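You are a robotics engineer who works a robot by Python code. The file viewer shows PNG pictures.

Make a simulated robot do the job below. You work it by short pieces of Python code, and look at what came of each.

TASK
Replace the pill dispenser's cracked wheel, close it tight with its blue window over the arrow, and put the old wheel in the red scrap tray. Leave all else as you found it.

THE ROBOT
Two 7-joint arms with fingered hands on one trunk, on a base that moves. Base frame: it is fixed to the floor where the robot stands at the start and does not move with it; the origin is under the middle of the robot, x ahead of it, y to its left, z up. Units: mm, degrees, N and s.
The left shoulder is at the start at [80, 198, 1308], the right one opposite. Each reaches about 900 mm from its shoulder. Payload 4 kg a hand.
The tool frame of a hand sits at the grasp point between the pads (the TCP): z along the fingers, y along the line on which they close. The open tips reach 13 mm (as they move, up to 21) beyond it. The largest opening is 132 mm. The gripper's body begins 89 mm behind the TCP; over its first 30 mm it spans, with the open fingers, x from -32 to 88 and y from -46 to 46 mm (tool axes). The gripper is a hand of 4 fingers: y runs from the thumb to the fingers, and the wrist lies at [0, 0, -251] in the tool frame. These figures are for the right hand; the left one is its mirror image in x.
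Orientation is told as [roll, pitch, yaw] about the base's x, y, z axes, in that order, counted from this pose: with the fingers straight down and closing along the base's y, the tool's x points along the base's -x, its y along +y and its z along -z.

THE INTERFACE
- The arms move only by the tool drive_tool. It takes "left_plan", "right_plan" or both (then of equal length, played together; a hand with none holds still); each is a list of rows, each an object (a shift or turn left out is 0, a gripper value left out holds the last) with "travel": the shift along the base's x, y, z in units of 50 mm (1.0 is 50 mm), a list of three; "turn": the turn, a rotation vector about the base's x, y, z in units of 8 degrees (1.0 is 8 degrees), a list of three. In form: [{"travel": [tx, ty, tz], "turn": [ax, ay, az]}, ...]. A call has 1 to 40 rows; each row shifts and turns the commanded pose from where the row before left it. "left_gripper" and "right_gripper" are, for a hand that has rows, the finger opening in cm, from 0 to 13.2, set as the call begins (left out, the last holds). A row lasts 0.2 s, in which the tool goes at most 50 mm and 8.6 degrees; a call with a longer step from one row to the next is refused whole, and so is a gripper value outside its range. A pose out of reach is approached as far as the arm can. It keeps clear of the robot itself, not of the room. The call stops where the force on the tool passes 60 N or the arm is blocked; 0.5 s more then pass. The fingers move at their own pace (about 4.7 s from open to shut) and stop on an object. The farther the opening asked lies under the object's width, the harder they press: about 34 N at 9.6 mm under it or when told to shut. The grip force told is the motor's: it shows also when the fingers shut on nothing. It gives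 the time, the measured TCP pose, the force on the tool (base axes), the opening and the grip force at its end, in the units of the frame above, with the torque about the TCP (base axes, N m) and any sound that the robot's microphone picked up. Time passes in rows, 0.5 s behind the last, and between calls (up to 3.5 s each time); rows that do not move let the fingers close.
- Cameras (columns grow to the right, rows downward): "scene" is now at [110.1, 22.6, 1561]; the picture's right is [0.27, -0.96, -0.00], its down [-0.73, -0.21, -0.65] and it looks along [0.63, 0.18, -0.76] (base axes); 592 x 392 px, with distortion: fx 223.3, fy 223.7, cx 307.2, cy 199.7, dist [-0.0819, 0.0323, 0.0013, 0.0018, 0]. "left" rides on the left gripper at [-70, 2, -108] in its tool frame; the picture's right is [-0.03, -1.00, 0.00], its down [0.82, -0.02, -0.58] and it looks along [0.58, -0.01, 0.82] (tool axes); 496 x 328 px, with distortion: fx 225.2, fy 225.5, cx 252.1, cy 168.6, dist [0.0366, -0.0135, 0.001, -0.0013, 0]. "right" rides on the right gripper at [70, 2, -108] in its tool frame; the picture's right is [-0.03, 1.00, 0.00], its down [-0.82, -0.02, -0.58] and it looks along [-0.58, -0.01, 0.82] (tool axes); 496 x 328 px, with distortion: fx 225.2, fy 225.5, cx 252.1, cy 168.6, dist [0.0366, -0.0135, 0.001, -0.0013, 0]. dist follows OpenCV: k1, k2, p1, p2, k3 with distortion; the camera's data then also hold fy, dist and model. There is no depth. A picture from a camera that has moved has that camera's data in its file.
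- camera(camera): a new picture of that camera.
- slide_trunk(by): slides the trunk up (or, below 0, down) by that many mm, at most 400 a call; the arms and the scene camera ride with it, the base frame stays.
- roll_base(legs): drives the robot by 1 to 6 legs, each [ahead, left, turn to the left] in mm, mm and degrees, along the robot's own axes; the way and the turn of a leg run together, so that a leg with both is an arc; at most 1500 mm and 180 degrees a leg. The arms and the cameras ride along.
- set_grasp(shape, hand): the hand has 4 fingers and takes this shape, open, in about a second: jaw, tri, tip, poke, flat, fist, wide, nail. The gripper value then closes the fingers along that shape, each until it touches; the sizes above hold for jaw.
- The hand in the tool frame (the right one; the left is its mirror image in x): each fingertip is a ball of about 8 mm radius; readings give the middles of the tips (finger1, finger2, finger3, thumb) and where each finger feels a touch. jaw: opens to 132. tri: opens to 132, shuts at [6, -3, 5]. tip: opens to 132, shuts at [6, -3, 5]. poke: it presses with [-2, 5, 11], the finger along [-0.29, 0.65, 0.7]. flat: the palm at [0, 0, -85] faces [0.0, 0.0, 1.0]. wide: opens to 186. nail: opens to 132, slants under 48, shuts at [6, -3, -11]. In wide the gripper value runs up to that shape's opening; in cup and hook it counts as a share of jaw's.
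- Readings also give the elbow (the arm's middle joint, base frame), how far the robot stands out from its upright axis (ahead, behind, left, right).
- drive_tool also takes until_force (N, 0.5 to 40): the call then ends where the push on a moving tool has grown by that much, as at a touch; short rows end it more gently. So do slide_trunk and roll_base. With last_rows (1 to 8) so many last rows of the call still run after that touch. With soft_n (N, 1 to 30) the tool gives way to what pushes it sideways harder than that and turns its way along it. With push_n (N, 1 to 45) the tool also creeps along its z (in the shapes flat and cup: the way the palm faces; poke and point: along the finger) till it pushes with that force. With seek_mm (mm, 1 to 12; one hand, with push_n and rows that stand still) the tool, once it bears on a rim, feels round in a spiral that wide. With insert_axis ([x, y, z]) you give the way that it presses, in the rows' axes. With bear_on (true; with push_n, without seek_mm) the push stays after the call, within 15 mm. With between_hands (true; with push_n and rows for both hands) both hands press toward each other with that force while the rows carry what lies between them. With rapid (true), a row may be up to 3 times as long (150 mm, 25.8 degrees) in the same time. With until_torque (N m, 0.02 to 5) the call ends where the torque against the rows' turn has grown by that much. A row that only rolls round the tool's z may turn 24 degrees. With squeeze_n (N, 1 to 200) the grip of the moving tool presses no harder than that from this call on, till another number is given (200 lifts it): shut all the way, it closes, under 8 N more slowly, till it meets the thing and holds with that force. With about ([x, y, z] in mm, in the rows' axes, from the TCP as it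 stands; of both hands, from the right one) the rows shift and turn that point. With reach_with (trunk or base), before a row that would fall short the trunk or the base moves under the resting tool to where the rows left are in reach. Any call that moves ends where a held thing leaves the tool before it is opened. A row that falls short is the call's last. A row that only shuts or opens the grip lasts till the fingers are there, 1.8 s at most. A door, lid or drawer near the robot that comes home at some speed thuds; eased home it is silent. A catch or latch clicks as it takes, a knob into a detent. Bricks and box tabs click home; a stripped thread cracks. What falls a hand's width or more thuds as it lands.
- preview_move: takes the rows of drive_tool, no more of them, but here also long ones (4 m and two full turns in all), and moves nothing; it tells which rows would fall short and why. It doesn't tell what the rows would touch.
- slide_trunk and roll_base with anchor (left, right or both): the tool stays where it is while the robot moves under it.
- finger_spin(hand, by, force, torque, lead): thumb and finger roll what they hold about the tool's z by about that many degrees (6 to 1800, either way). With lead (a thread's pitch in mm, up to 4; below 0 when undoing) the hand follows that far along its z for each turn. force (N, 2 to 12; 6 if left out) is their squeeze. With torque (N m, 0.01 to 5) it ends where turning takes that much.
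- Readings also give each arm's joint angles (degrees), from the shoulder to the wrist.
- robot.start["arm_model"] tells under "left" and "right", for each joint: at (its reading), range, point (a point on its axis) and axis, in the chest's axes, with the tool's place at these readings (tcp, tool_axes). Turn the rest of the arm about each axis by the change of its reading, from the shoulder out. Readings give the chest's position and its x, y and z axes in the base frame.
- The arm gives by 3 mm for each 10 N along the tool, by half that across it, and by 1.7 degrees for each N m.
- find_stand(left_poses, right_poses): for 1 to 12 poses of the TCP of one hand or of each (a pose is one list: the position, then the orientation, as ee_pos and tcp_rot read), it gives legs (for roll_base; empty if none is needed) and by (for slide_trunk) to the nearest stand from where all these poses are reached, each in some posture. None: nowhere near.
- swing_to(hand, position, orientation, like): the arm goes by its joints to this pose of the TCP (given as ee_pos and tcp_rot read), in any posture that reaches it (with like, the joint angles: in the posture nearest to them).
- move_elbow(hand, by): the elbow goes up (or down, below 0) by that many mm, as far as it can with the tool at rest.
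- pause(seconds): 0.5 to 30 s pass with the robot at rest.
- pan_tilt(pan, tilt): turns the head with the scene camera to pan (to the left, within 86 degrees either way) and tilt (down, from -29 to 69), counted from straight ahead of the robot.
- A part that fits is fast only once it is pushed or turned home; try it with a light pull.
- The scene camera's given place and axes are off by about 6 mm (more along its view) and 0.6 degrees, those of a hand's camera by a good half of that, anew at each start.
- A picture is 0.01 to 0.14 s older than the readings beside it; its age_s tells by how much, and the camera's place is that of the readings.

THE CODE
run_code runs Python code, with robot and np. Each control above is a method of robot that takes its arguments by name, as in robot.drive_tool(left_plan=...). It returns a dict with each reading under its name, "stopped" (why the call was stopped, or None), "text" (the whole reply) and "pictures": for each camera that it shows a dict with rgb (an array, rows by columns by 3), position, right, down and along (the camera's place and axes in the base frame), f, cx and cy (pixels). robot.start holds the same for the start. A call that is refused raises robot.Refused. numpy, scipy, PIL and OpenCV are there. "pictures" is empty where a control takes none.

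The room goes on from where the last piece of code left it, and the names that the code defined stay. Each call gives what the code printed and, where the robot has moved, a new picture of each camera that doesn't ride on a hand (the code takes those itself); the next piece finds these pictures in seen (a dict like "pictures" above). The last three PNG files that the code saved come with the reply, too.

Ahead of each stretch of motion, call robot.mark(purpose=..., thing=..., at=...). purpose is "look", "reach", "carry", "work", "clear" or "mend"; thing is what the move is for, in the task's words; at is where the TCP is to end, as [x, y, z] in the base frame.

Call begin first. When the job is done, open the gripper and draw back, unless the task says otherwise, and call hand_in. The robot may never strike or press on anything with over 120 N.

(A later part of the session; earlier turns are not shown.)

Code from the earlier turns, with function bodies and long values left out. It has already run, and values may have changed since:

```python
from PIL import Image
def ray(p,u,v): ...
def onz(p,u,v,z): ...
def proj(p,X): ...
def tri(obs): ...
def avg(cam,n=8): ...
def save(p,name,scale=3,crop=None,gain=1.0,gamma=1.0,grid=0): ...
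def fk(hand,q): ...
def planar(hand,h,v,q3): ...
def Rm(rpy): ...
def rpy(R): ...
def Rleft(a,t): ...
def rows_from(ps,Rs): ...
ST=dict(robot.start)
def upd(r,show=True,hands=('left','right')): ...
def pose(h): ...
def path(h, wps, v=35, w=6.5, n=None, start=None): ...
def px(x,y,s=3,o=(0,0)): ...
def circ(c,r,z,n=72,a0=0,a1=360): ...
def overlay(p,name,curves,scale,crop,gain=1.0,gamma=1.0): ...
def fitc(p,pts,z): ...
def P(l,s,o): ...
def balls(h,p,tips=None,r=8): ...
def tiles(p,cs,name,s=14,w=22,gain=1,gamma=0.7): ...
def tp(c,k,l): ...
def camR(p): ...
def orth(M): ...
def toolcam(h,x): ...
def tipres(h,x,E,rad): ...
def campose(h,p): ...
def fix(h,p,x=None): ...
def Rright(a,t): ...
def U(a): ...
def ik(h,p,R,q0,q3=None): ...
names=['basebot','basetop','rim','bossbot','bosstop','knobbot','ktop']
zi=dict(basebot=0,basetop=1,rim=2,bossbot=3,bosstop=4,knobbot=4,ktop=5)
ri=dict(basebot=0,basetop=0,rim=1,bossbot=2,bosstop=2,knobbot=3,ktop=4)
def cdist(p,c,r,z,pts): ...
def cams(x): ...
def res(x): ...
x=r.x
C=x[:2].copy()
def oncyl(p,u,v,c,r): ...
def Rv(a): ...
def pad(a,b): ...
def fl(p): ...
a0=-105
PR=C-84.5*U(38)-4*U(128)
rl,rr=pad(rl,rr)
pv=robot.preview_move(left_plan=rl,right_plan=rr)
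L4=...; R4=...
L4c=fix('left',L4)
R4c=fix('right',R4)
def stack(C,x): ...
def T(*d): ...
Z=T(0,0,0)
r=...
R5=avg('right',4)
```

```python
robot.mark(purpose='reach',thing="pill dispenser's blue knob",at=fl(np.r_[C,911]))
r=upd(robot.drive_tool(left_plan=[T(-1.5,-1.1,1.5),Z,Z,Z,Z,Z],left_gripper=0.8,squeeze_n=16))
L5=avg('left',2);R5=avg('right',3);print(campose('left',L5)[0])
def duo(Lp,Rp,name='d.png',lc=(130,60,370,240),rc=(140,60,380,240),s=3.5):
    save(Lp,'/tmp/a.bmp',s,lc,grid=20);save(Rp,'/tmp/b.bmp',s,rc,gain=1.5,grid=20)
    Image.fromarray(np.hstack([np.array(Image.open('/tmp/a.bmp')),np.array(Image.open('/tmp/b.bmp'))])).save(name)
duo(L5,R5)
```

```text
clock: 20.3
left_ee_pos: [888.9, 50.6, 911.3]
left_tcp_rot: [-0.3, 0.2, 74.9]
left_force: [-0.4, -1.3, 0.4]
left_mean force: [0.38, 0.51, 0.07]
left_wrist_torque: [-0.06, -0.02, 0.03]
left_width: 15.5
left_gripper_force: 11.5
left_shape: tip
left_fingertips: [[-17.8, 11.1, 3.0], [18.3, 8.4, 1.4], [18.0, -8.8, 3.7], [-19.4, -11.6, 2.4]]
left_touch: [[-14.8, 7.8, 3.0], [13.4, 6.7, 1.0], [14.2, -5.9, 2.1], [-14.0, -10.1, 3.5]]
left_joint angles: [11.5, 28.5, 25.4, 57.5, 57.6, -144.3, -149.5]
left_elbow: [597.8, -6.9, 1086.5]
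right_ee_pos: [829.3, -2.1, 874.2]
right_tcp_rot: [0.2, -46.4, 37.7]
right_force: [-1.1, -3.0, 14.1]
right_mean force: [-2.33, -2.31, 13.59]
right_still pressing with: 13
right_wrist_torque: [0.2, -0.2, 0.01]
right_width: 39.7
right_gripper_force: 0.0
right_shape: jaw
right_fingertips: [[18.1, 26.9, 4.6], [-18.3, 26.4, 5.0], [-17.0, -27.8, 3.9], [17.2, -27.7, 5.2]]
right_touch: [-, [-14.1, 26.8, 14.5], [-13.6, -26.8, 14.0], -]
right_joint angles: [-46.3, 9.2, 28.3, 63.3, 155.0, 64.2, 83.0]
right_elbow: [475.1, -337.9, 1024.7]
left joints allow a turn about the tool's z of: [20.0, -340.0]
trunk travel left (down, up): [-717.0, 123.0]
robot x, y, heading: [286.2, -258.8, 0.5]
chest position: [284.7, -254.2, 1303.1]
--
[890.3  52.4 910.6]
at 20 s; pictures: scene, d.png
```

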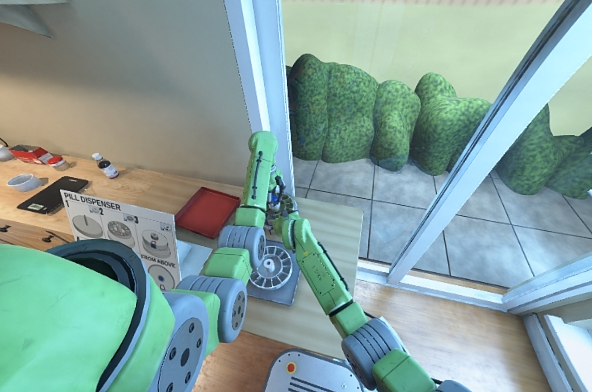

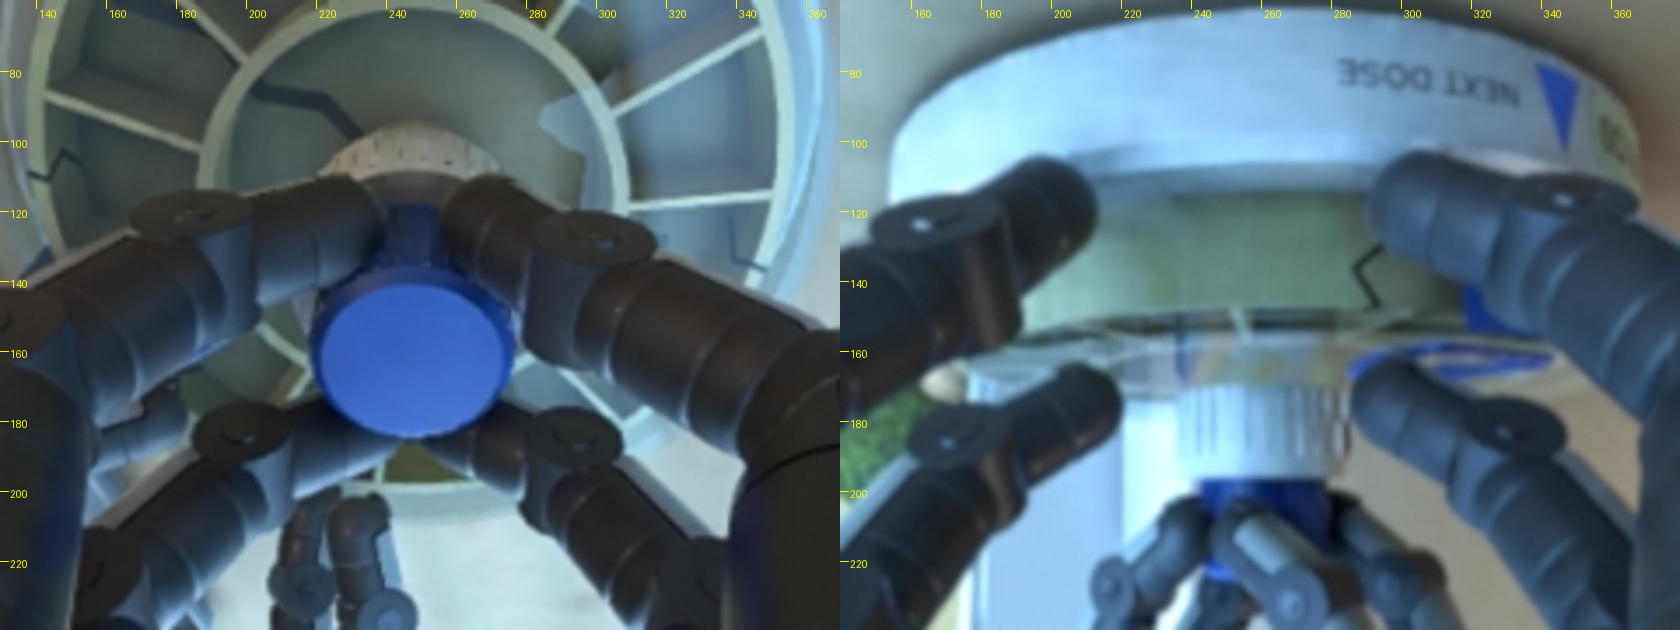

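```python
def spin(deg,dz,step=22,ease=True):
    n=int(np.ceil(abs(deg)/step))+(1 if ease else 0);w=np.ones(n)
    if ease and n>2: w[0]=w[-1]=0.5
    w/=w.sum();return [{'travel':[0,0,dz*k/50],'turn':[0,0,deg*k/8]} for k in w]
def brief(r,hands=('left','right')):
    upd(r,show=False)
    skip=('chest','stands','head','trunk','robot x','_shape','_elbow','joints allow')
    print('\n'.join(l for l in r['text'].split('\n') if not any(s in l[:24] for s in skip) and not any(l.startswith(h) for h in ('left','right') if h not in hands)));print('stopped:',r['stopped'],'\n--');return r
robot.mark(purpose='work',thing="pill dispenser's blue knob (unscrew)",at=fl(np.r_[C,913]))
r=brief(robot.drive_tool(left_plan=spin(60,0.3,12),until_torque=1.2))
L6=avg('left',2);R6=avg('right',3);print(campose('left',L6)[0]);duo(L6,R6)
```

```text
clock: 22.0
left_ee_pos: [889.6, 51.5, 912.5]
left_tcp_rot: [0.1, 0.1, 134.6]
left_force: [1.8, -1.6, -2.4]
left_wrist_torque: [0.01, -0.06, -0.07]
left_width: 11.7
left_gripper_force: 13.5
left_fingertips: [[-17.5, 11.1, 4.1], [17.9, 7.0, 2.0], [17.8, -8.2, 2.0], [-19.5, -11.3, 4.7]]
left_touch: [[-14.2, 7.9, 4.3], [13.8, 4.9, 3.2], [13.9, -6.0, 4.6], [-15.0, -8.2, 2.9]]
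left_joint angles: [11.4, 25.0, 36.0, 47.7, 53.6, -139.3, -93.5]
right_ee_pos: [830.2, -2.8, 873.6]
right_tcp_rot: [-0.1, -46.4, 37.7]
right_force: [-2.2, -2.6, 13.6]
right_still pressing with: 13
right_wrist_torque: [0.15, -0.26, -0.02]
right_width: 39.6
right_gripper_force: 0.1
right_fingertips: [[18.1, 26.9, 4.6], [-18.3, 28.0, 5.1], [-17.0, -27.8, 3.9], [17.2, -27.7, 5.2]]
right_touch: [-, [-14.3, 26.7, 13.5], [-13.7, -27.1, 15.1], -]
right_joint angles: [-46.4, 9.2, 28.3, 63.2, 154.6, 64.3, 83.2]
stopped: None 
--
[891.3  52.7 911.4]
at 22 s; pictures: scene, d.png
```

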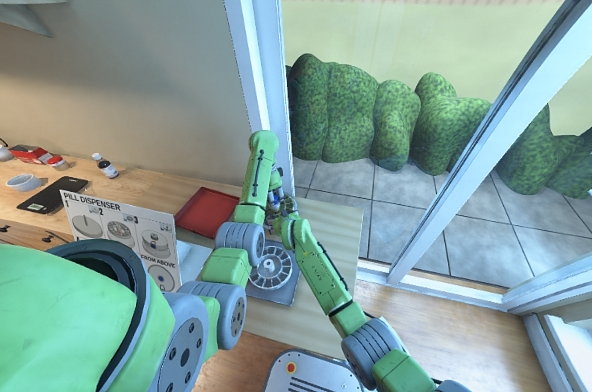

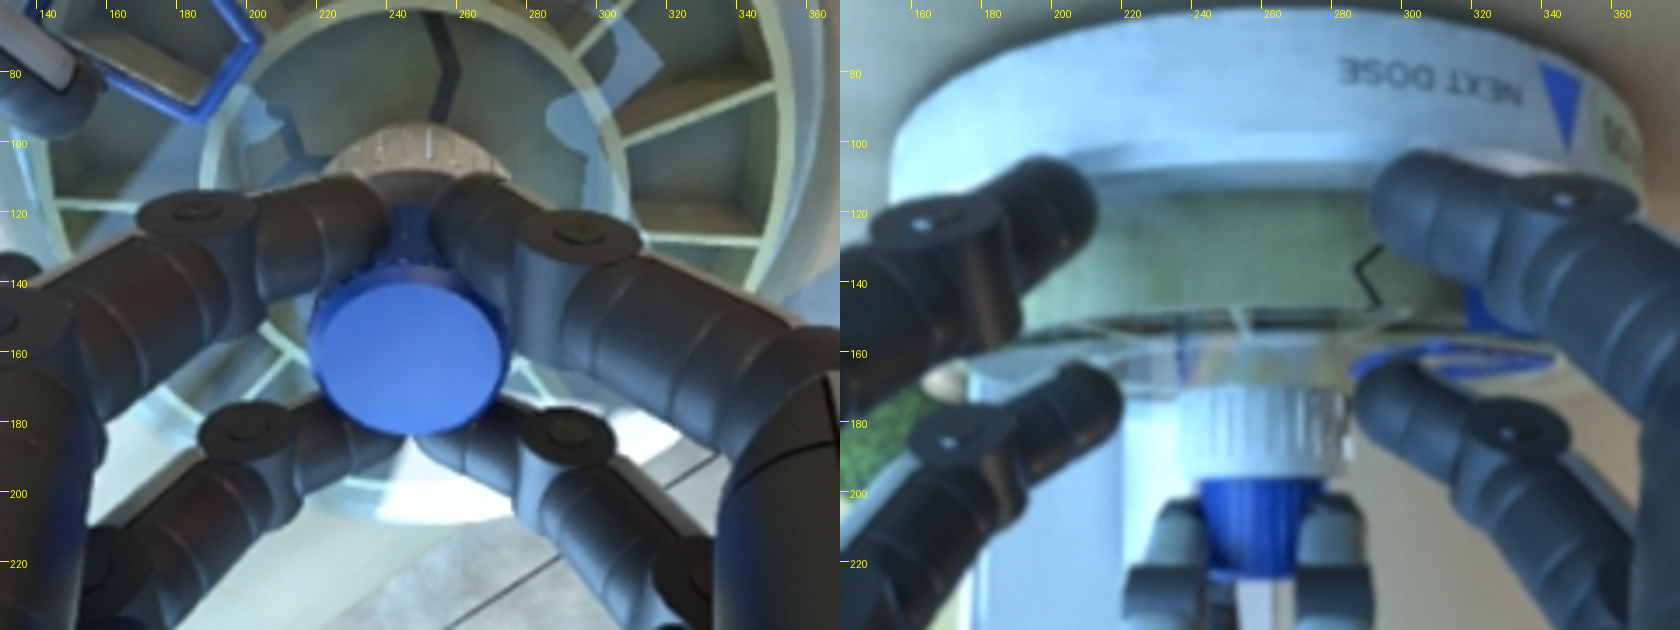

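```python
r=brief(robot.drive_tool(left_plan=spin(250,1.2,22)))
L7=avg('left',2);R7=avg('right',4);print(campose('left',L7)[0]);duo(L7,R7)
def strip(ps,name,crop,s,gain=1.5):
    ims=[]
    for p in ps:
        save(p,'/tmp/a.bmp',s,crop,gain=gain,grid=10);ims.append(np.array(Image.open('/tmp/a.bmp')))
    Image.fromarray(np.hstack(ims)).save(name)
strip([R5,R6,R7],'k.png',(228,160,292,240),8)
```

```text
clock: 25.1
left_ee_pos: [890.1, 52.6, 912.0]
left_tcp_rot: [-0.1, 0.2, 24.8]
left_force: [-3.3, 0.0, -0.8]
left_wrist_torque: [-0.02, -0.03, -0.06]
left_width: 11.3
left_gripper_force: 12.2
left_fingertips: [[-17.5, 11.1, 4.1], [18.7, 7.3, 2.3], [17.8, -8.2, 2.0], [-19.5, -11.3, 4.7]]
left_touch: [[-14.4, 7.9, 4.3], [13.6, 5.3, 1.9], [13.8, -6.0, 3.1], [-15.0, -7.6, 3.3]]
left_joint angles: [11.4, 20.5, 64.1, 12.2, 40.8, -119.7, 143.9]
right_ee_pos: [830.3, -2.5, 873.9]
right_tcp_rot: [0.0, -46.5, 37.6]
right_force: [-1.4, -2.4, 13.0]
right_still pressing with: 13
right_wrist_torque: [0.12, -0.22, -0.08]
right_width: 39.3
right_gripper_force: 0.0
right_fingertips: [[18.1, 26.9, 4.6], [-18.3, 28.0, 5.1], [-17.9, -28.2, 6.9], [17.2, -27.7, 5.2]]
right_touch: [-, [-14.5, 27.6, 15.3], [-14.1, -28.5, 14.9], -]
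right_joint angles: [-46.4, 9.0, 29.2, 62.6, 154.7, 64.2, 83.3]
stopped: None 
--
[889.2  51.7 913.8]
at 25 s; pictures: scene, d.png, k.png
```

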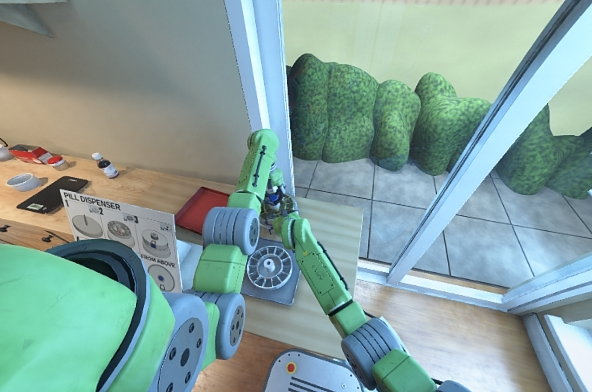

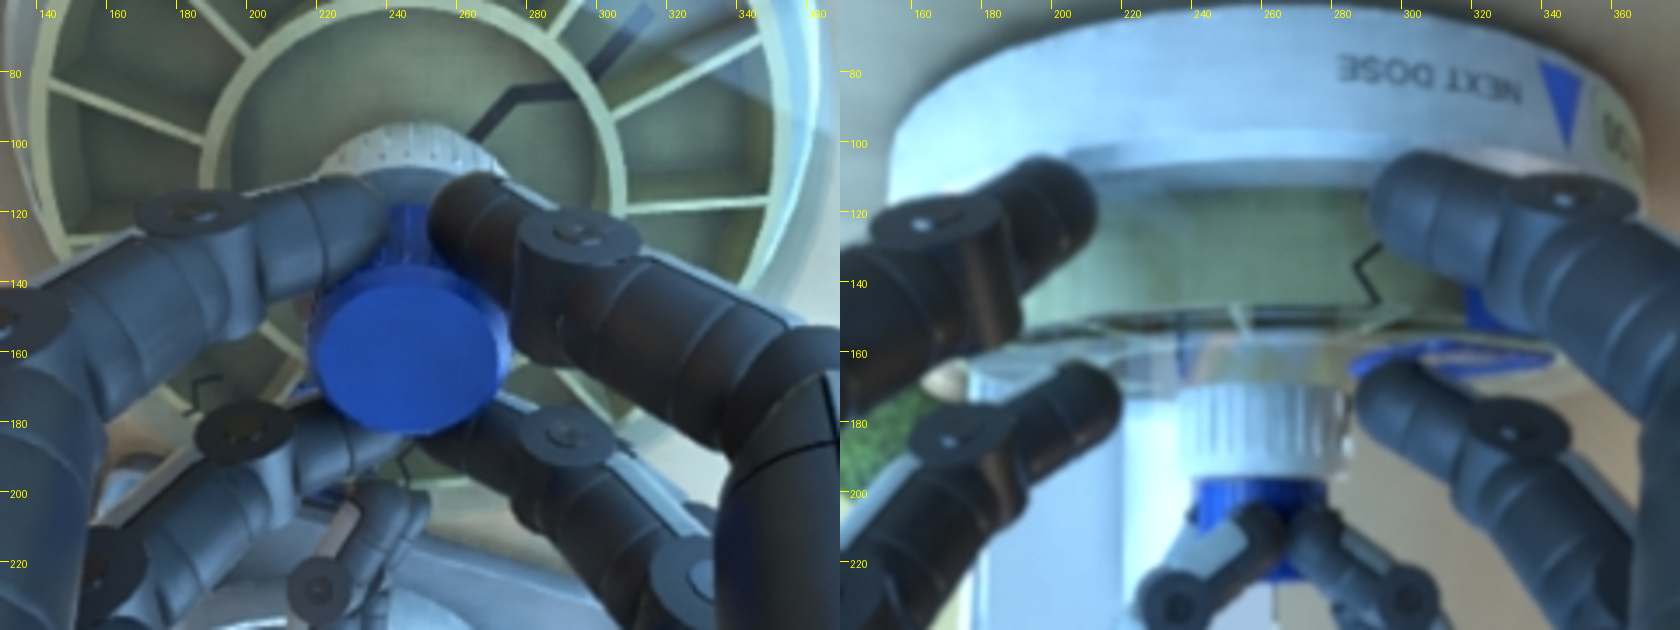

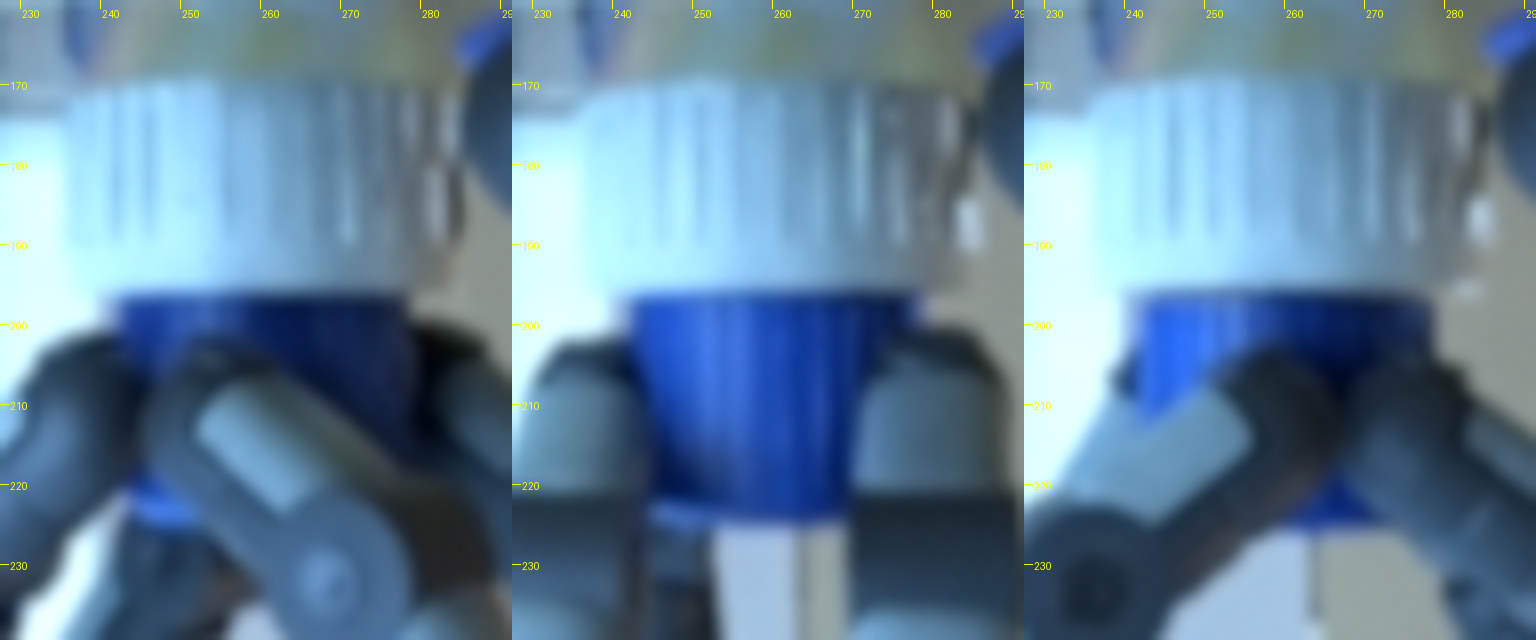

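```python
def short(r,h='left'):
    upd(r,show=False)
    ks=['clock']+[h+k for k in ('_ee_pos','_tcp_rot','_force','_mean force','_wrist_torque','_width','_gripper_force','_joint angles')]
    known=('left_','right_','chest','stands','head','trunk','robot x','clock','left joints','right joints')
    print({k.replace(h+'_',''):r[k] for k in ks if k in r},'| other F',r.get(('right' if h=='left' else 'left')+'_force'),'| stopped',r['stopped'],[l for l in r['text'].split('\n') if not l.startswith(known)]);return r
short(robot.drive_tool(left_plan=[Z]+spin(-305,0,23.5),left_gripper=3.4))
short(robot.drive_tool(left_plan=[Z,Z],left_gripper=0.8,squeeze_n=12))
r=brief(robot.drive_tool(left_plan=spin(320,2.3,23.5)+[Z,Z]))
L8=avg('left',2);R8=avg('right',4);print(campose('left',L8)[0]);duo(L8,R8)
strip([R6,R7,R8],'k.png',(228,160,292,240),8)
```

```text
{'clock': 30.0, 'ee_pos': [888.4, 51.6, 913.3], 'tcp_rot': [-0.1, 0.2, 79.7], 'force': [0.1, -0.1, 0.1], 'wrist_torque': [-0.02, -0.03, 0.0], 'width': 34.0, 'gripper_force': 0.1, 'joint angles': [11.5, 29.1, 25.4, 57.3, 58.5, -145.7, -143.6]} | other F [-0.1, -0.9, 13.6] | stopped None []
{'clock': 32.3, 'ee_pos': [889.4, 52.1, 912.3], 'tcp_rot': [-0.1, 0.2, 79.8], 'force': [0.8, -1.0, -2.1], 'mean force': [0.73, 0.05, -0.3], 'wrist_torque': [-0.01, -0.01, 0.0], 'width': 11.1, 'gripper_force': 12.0, 'joint angles': [11.5, 29.0, 25.5, 57.4, 58.6, -145.8, -143.5]} | other F [-0.5, -1.9, 13.2] | stopped None []
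clock: 36.2
left_ee_pos: [890.0, 52.2, 913.6]
left_tcp_rot: [-0.3, 0.3, 39.9]
left_force: [0.3, 2.3, -6.8]
left_mean force: [-0.56, 1.51, -6.83]
left_wrist_torque: [0.02, -0.01, -0.05]
left_width: 10.3
left_gripper_force: 6.5
left_fingertips: [[-18.8, 11.5, 4.5], [17.7, 11.3, 4.0], [18.0, -10.0, 3.9], [-18.9, -10.2, 3.7]]
left_touch: [[-14.0, 7.6, 2.8], [13.4, 8.1, 2.4], [15.1, -7.0, 2.9], [-14.0, -7.0, 3.8]]
left_joint angles: [11.5, 22.0, 69.9, 1.4, 38.0, -114.2, 155.8]
right_ee_pos: [830.4, -1.2, 873.1]
right_tcp_rot: [0.0, -46.5, 37.8]
right_force: [-1.6, -1.2, 13.6]
right_mean force: [-1.25, -1.72, 13.2]
right_still pressing with: 13
right_wrist_torque: [0.18, -0.18, 0.03]
right_width: 39.9
right_gripper_force: 0.0
right_fingertips: [[18.1, 26.9, 4.6], [-18.1, 28.1, 5.0], [-17.9, -28.8, 4.5], [17.2, -27.7, 5.2]]
right_touch: [-, [-14.4, 28.3, 13.9], [-14.3, -27.7, 14.6], -]
right_joint angles: [-46.4, 7.2, 33.5, 59.5, 154.9, 63.6, 83.5]
stopped: None 
--
[890.2  51.1 914.1]
at 36 s; pictures: scene, d.png, k.png
```

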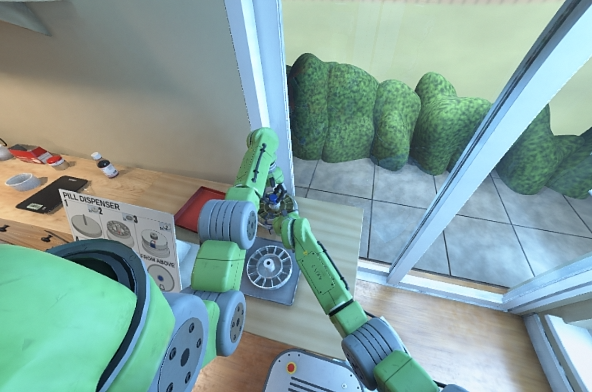

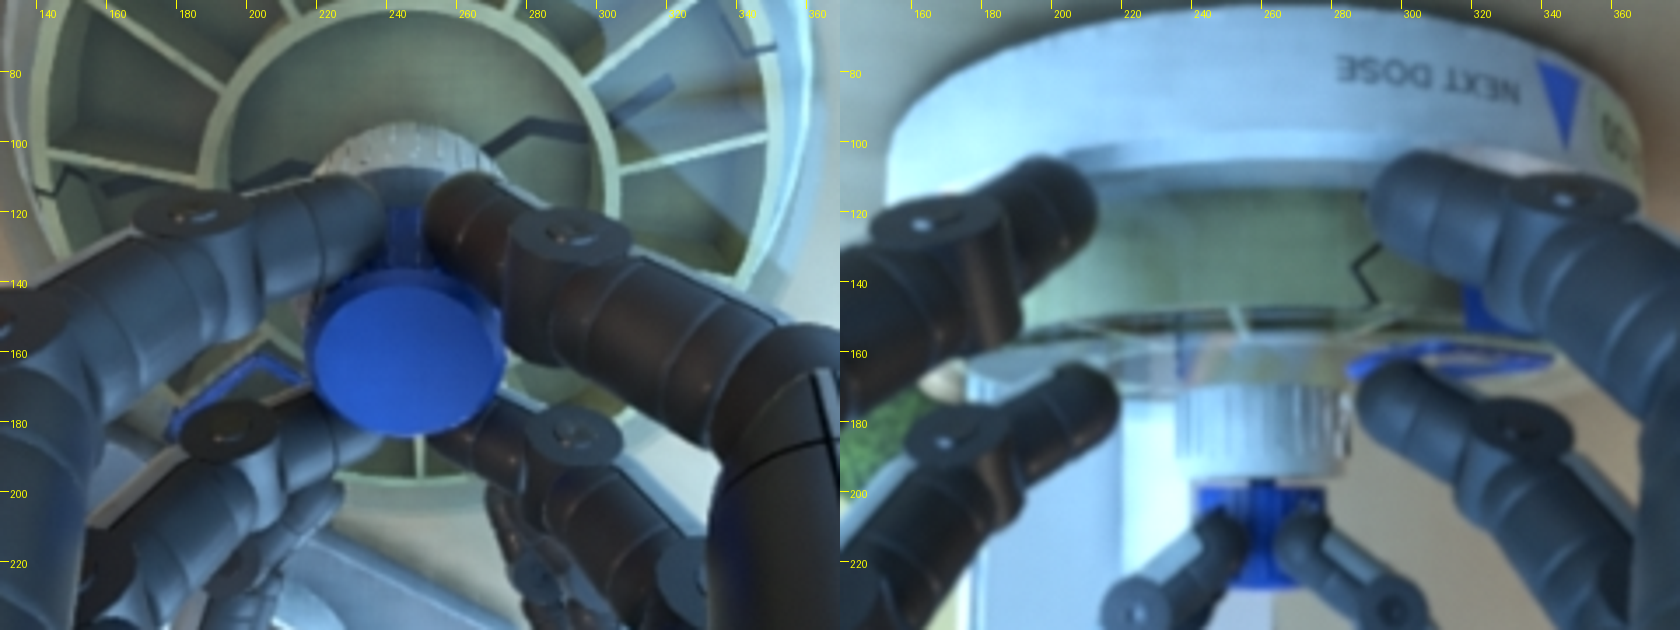

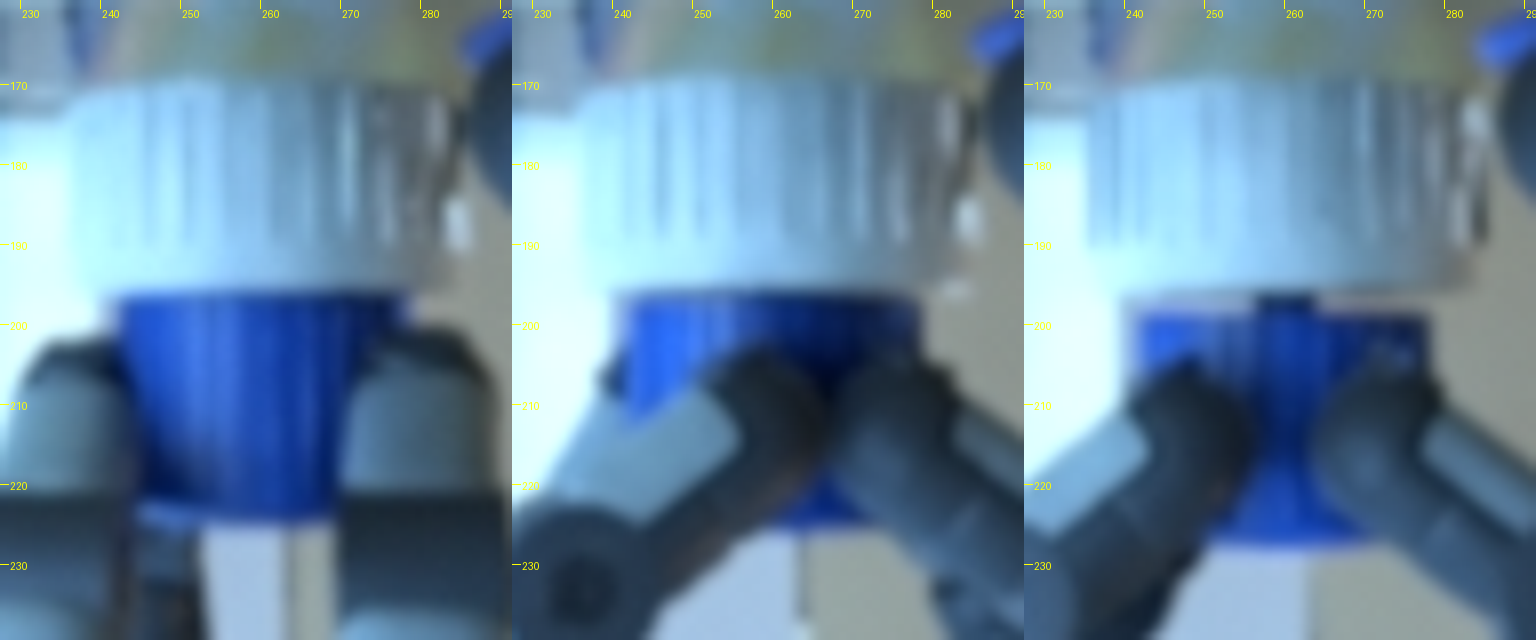

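```python
turned=630
def stroke_off(back,dzb,fwd,dzf):
    global turned
    short(robot.drive_tool(left_plan=[T(0,0,dzb),Z]+spin(-back,0,23.5),left_gripper=3.4)) if False else short(robot.drive_tool(left_plan=[Z]+spin(-back,dzb,23.5),left_gripper=3.4))
    short(robot.drive_tool(left_plan=[Z],left_gripper=0.8,squeeze_n=12))
    r=short(robot.drive_tool(left_plan=spin(fwd,dzf,23.5)+[Z,Z]));turned+=fwd
    return r
r=stroke_off(320,-1.6,305,1.9)
L9=avg('left',2);R9=avg('right',4);print(campose('left',L9)[0]);duo(L9,R9)
strip([R7,R8,R9],'k.png',(228,160,292,240),8)
```

```text
{'clock': 41.3, 'ee_pos': [889.5, 51.4, 915.7], 'tcp_rot': [-0.1, 0.1, 79.8], 'force': [-1.2, 0.1, 0.6], 'wrist_torque': [-0.02, -0.01, 0.01], 'width': 35.2, 'gripper_force': 0.1, 'joint angles': [11.4, 27.8, 29.6, 54.5, 58.8, -145.9, -143.3]} | other F [0.4, 0.2, 12.2] | stopped None []
{'clock': 42.4, 'ee_pos': [890.4, 51.5, 915.4], 'tcp_rot': [-0.1, 0.3, 79.9], 'force': [0.5, 0.3, 0.7], 'mean force': [-0.54, 0.05, -0.01], 'wrist_torque': [0.03, -0.02, 0.02], 'width': 14.3, 'gripper_force': 8.3, 'joint angles': [11.4, 27.9, 29.5, 54.4, 58.6, -145.8, -143.2]} | other F [-0.6, -0.2, 11.6] | stopped None []
{'clock': 45.8, 'ee_pos': [888.5, 52.8, 915.1], 'tcp_rot': [0.1, 0.2, 24.9], 'force': [-0.7, 2.2, 0.2], 'mean force': [-1.4, 2.17, -0.08], 'wrist_torque': [0.06, 0.01, 0.0], 'width': 12.3, 'gripper_force': 12.2, 'joint angles': [11.4, 22.3, 70.3, 1.0, 38.0, -115.0, 141.4]} | other F [-0.1, -0.3, 11.8] | stopped None []
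[889.   52.9 915.2]
at 46 s; pictures: scene, d.png, k.png
```

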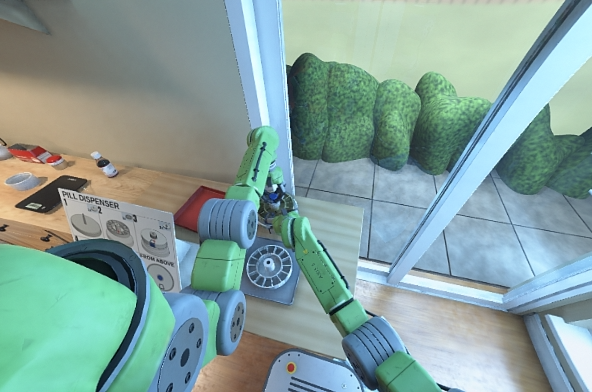

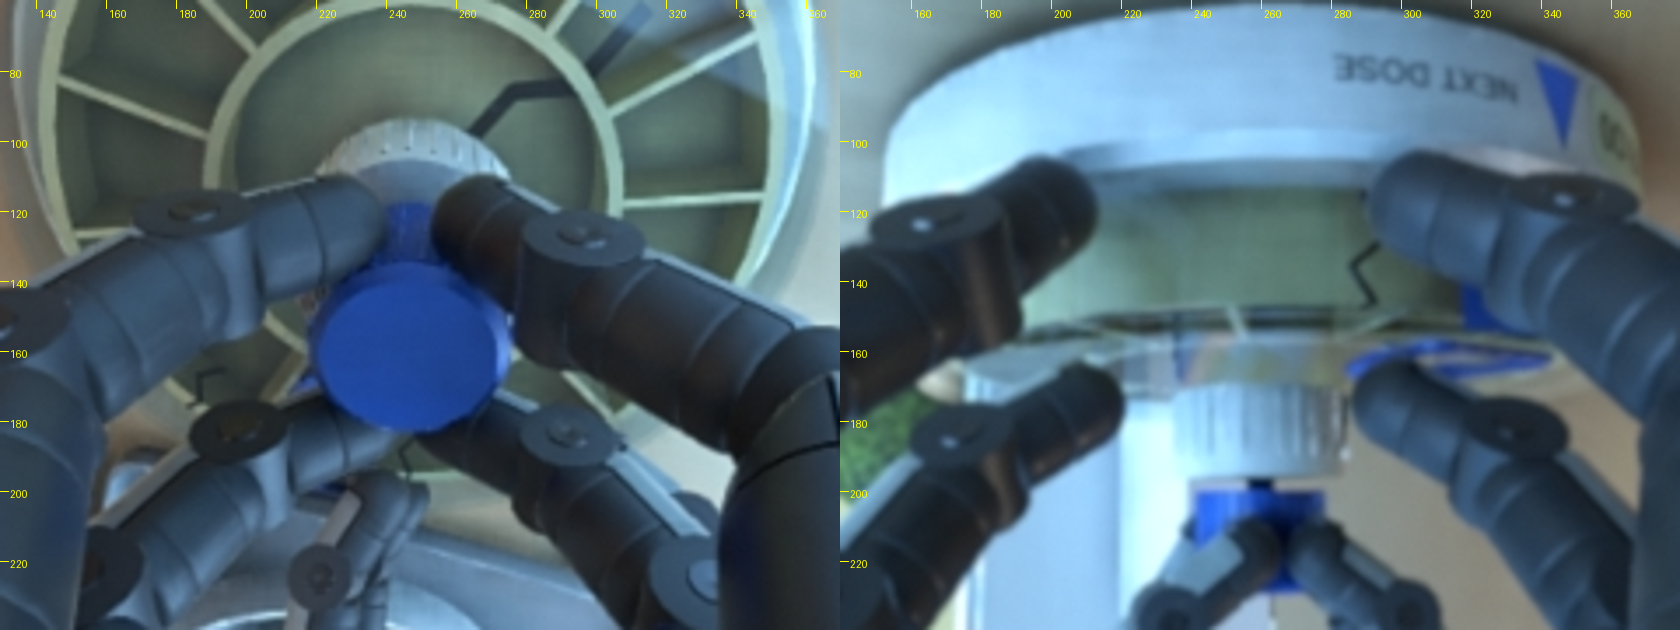

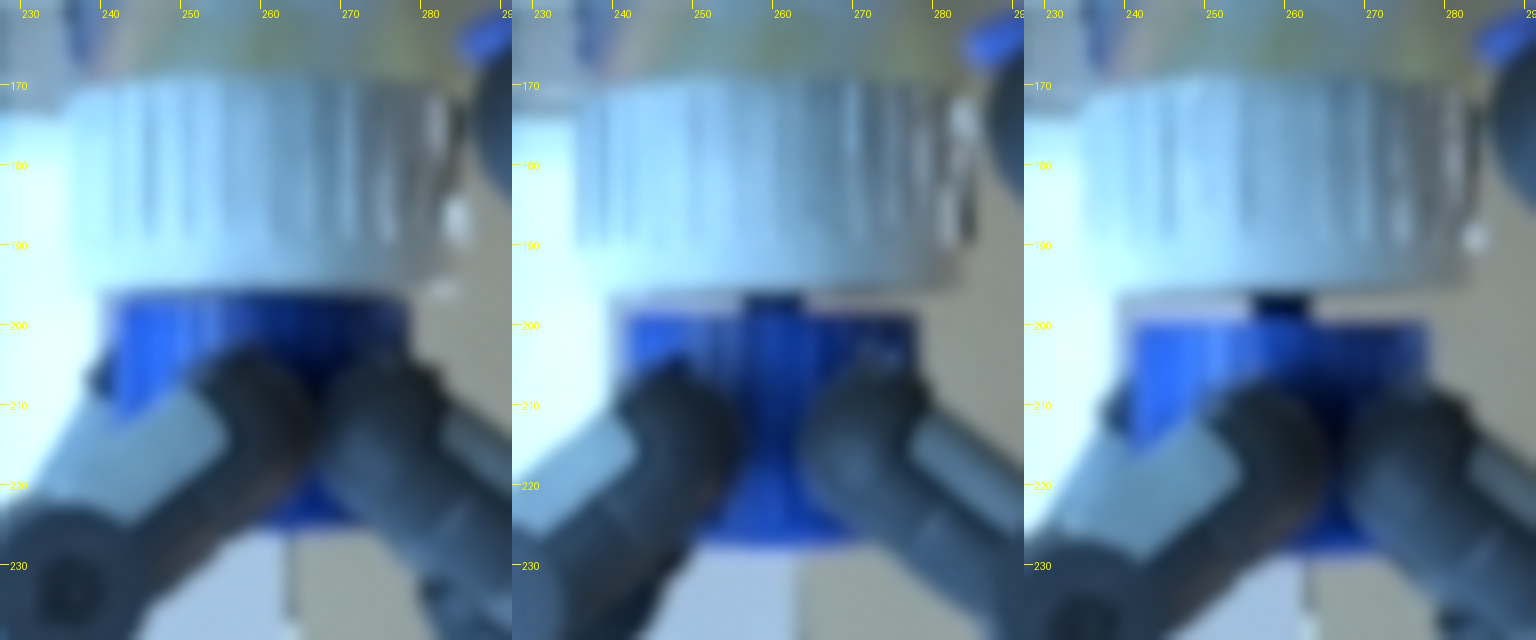

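```python
r=short(robot.drive_tool(left_plan=[T(0,0,0.7)]*3+[Z,Z],until_force=4))
R10=avg('right',4);strip([R8,R9,R10],'k.png',(228,160,292,240),8)
```

```text
{'clock': 47.2, 'ee_pos': [888.5, 52.9, 915.5], 'tcp_rot': [-0.1, 0.2, 24.6], 'force': [-2.9, 1.1, -1.2], 'mean force': [-2.51, 0.91, -0.29], 'wrist_torque': [0.04, -0.01, 0.0], 'width': 11.0, 'gripper_force': 10.2, 'joint angles': [11.4, 21.2, 67.8, 7.6, 40.4, -119.1, 143.3]} | other F [0.0, 0.3, 12.7] | stopped None []
at 47 s; pictures: scene, k.png
```

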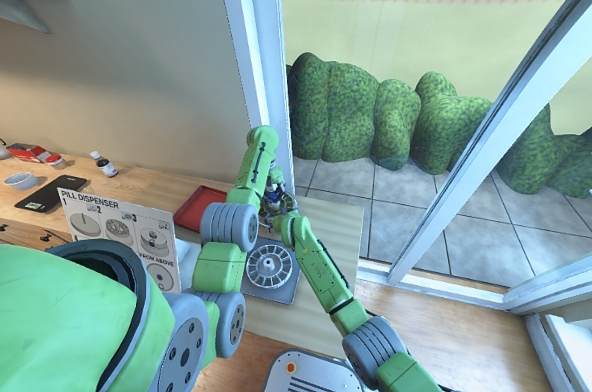

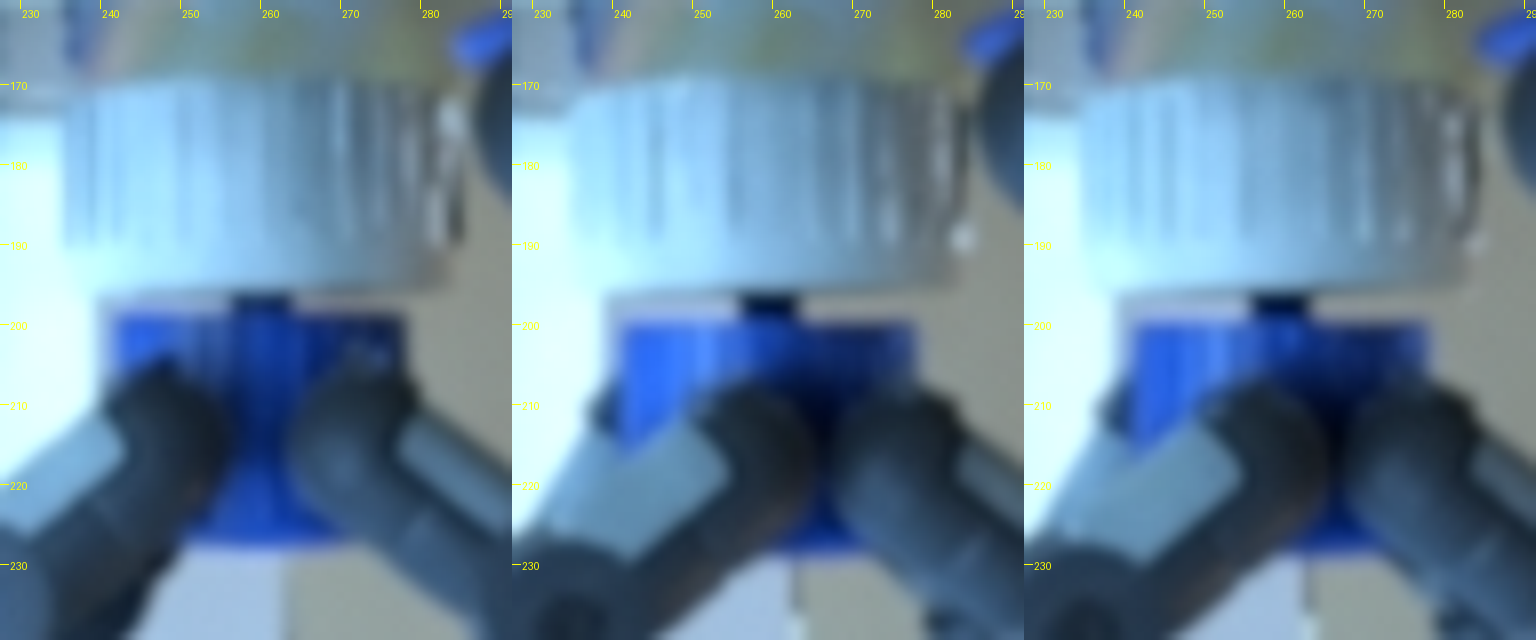

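```python
r=short(robot.drive_tool(left_plan=[T(0,0,1.0)]*6,until_force=3.5))
R10=avg('right',4);strip([R8,R9,R10],'k.png',(228,160,292,240),8)
```

```text
{'clock': 48.2, 'ee_pos': [890.2, 51.7, 916.9], 'tcp_rot': [0.0, 0.2, 24.5], 'force': [-1.2, 1.8, 0.0], 'wrist_torque': [0.03, 0.03, -0.03], 'width': 9.6, 'gripper_force': 9.4, 'joint angles': [11.4, 21.1, 68.0, 7.4, 40.4, -119.0, 143.2]} | other F [0.1, -0.5, 12.6] | stopped stopped in row 2 (left hand): the force on the tool changed by as much as was asked; the commanded pose now lies on the row's line, as far along as the tool got ["stopped in row 2 (left hand): the force on the tool changed by as much as was asked; the commanded pose now lies on the row's line, as far along as the tool got"]
at 48 s; pictures: scene, k.png
```

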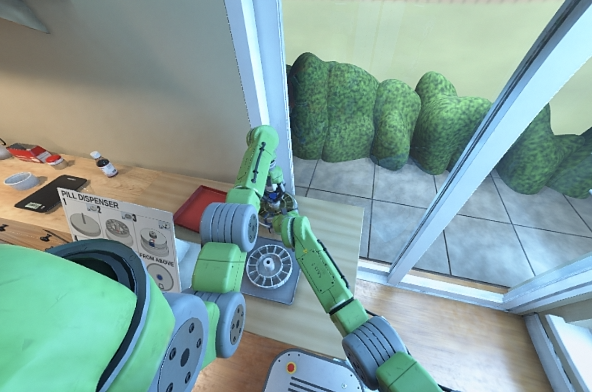

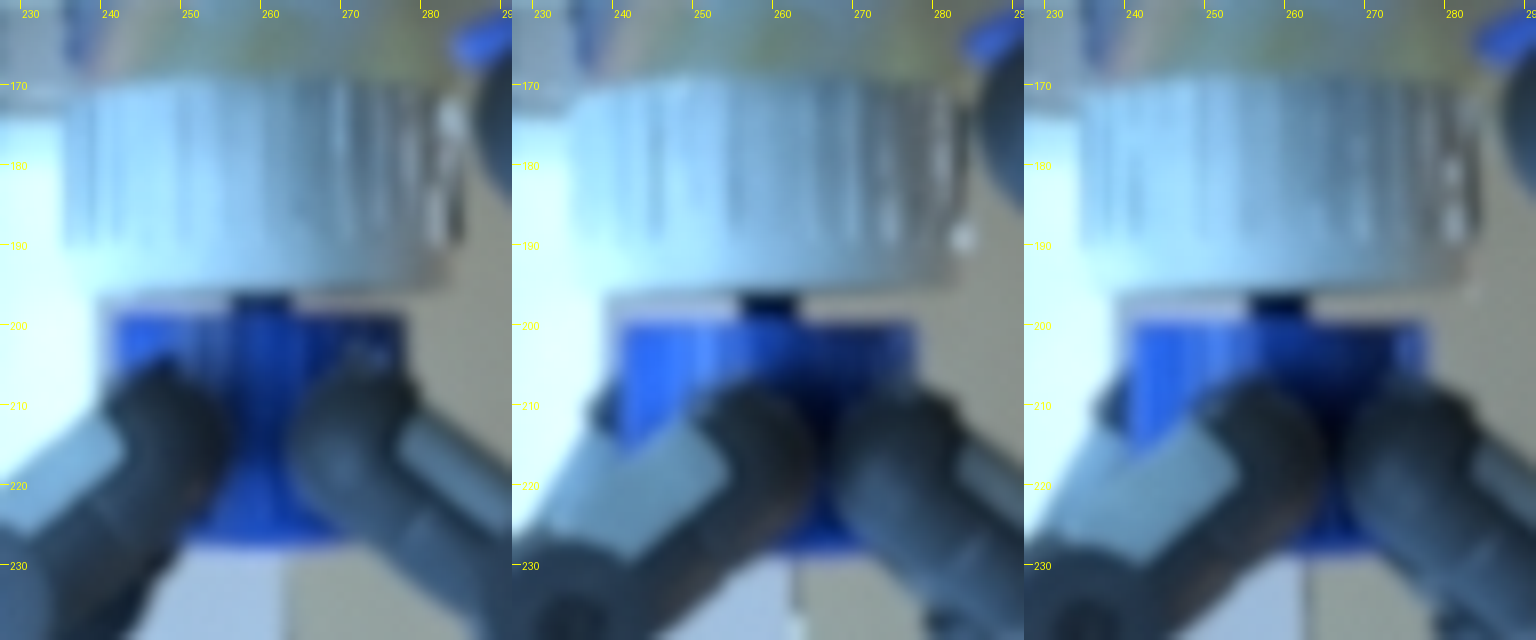

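```python
def stroke_off(back,dzb,fwd,dzf):
    global turned
    short(robot.drive_tool(left_plan=[Z]+spin(-back,dzb,23.5),left_gripper=3.4))
    short(robot.drive_tool(left_plan=[Z],left_gripper=0.8,squeeze_n=10))
    r=short(robot.drive_tool(left_plan=spin(fwd,dzf,23.5)));turned+=fwd
    return short(robot.drive_tool(left_plan=[T(0,0,1.5)]*5,until_force=3.5))
r=stroke_off(315,-2.0,305,1.1)
L11=avg('left',2);R11=avg('right',4);print(campose('left',L11)[0],turned);duo(L11,R11)
strip([R8,R10,R11],'k.png',(228,160,292,240),8)
```

```text
{'clock': 53.4, 'ee_pos': [890.2, 51.8, 915.5], 'tcp_rot': [-0.3, 0.1, 69.6], 'force': [0.8, -0.2, -0.3], 'wrist_torque': [0.06, -0.02, -0.04], 'width': 32.1, 'gripper_force': 0.1, 'joint angles': [11.5, 28.9, 27.9, 56.1, 60.3, -147.9, -151.9]} | other F [1.5, 0.6, 11.8] | stopped None []
{'clock': 54.8, 'ee_pos': [890.4, 52.4, 914.5], 'tcp_rot': [-0.3, 0.0, 69.8], 'force': [-1.8, -0.9, -0.2], 'mean force': [-0.56, 0.23, 0.21], 'wrist_torque': [0.03, 0.0, 0.01], 'width': 10.8, 'gripper_force': 9.1, 'joint angles': [11.5, 28.9, 27.7, 56.2, 60.2, -147.8, -151.9]} | other F [-0.8, 0.2, 13.1] | stopped None []
{'clock': 58.1, 'ee_pos': [890.8, 52.9, 916.6], 'tcp_rot': [-0.4, 0.1, 14.8], 'force': [0.5, 2.4, -0.6], 'wrist_torque': [0.04, -0.01, 0.0], 'width': 9.5, 'gripper_force': 6.3, 'joint angles': [11.5, 20.7, 63.7, 15.9, 44.1, -124.8, 136.8]} | other F [-2.2, 0.5, 12.8] | stopped None []
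{'clock': 59.6, 'ee_pos': [890.3, 51.4, 924.3], 'tcp_rot': [-0.3, 0.1, 14.6], 'force': [-0.8, 0.5, 0.1], 'wrist_torque': [0.01, 0.04, -0.01], 'width': 9.8, 'gripper_force': 6.0, 'joint angles': [11.5, 21.0, 64.7, 15.2, 44.7, -125.8, 137.2]} | other F [-1.4, -0.2, 12.9] | stopped None []
[889.2  50.5 924.8] 1240
at 60 s; pictures: scene, d.png, k.png
```

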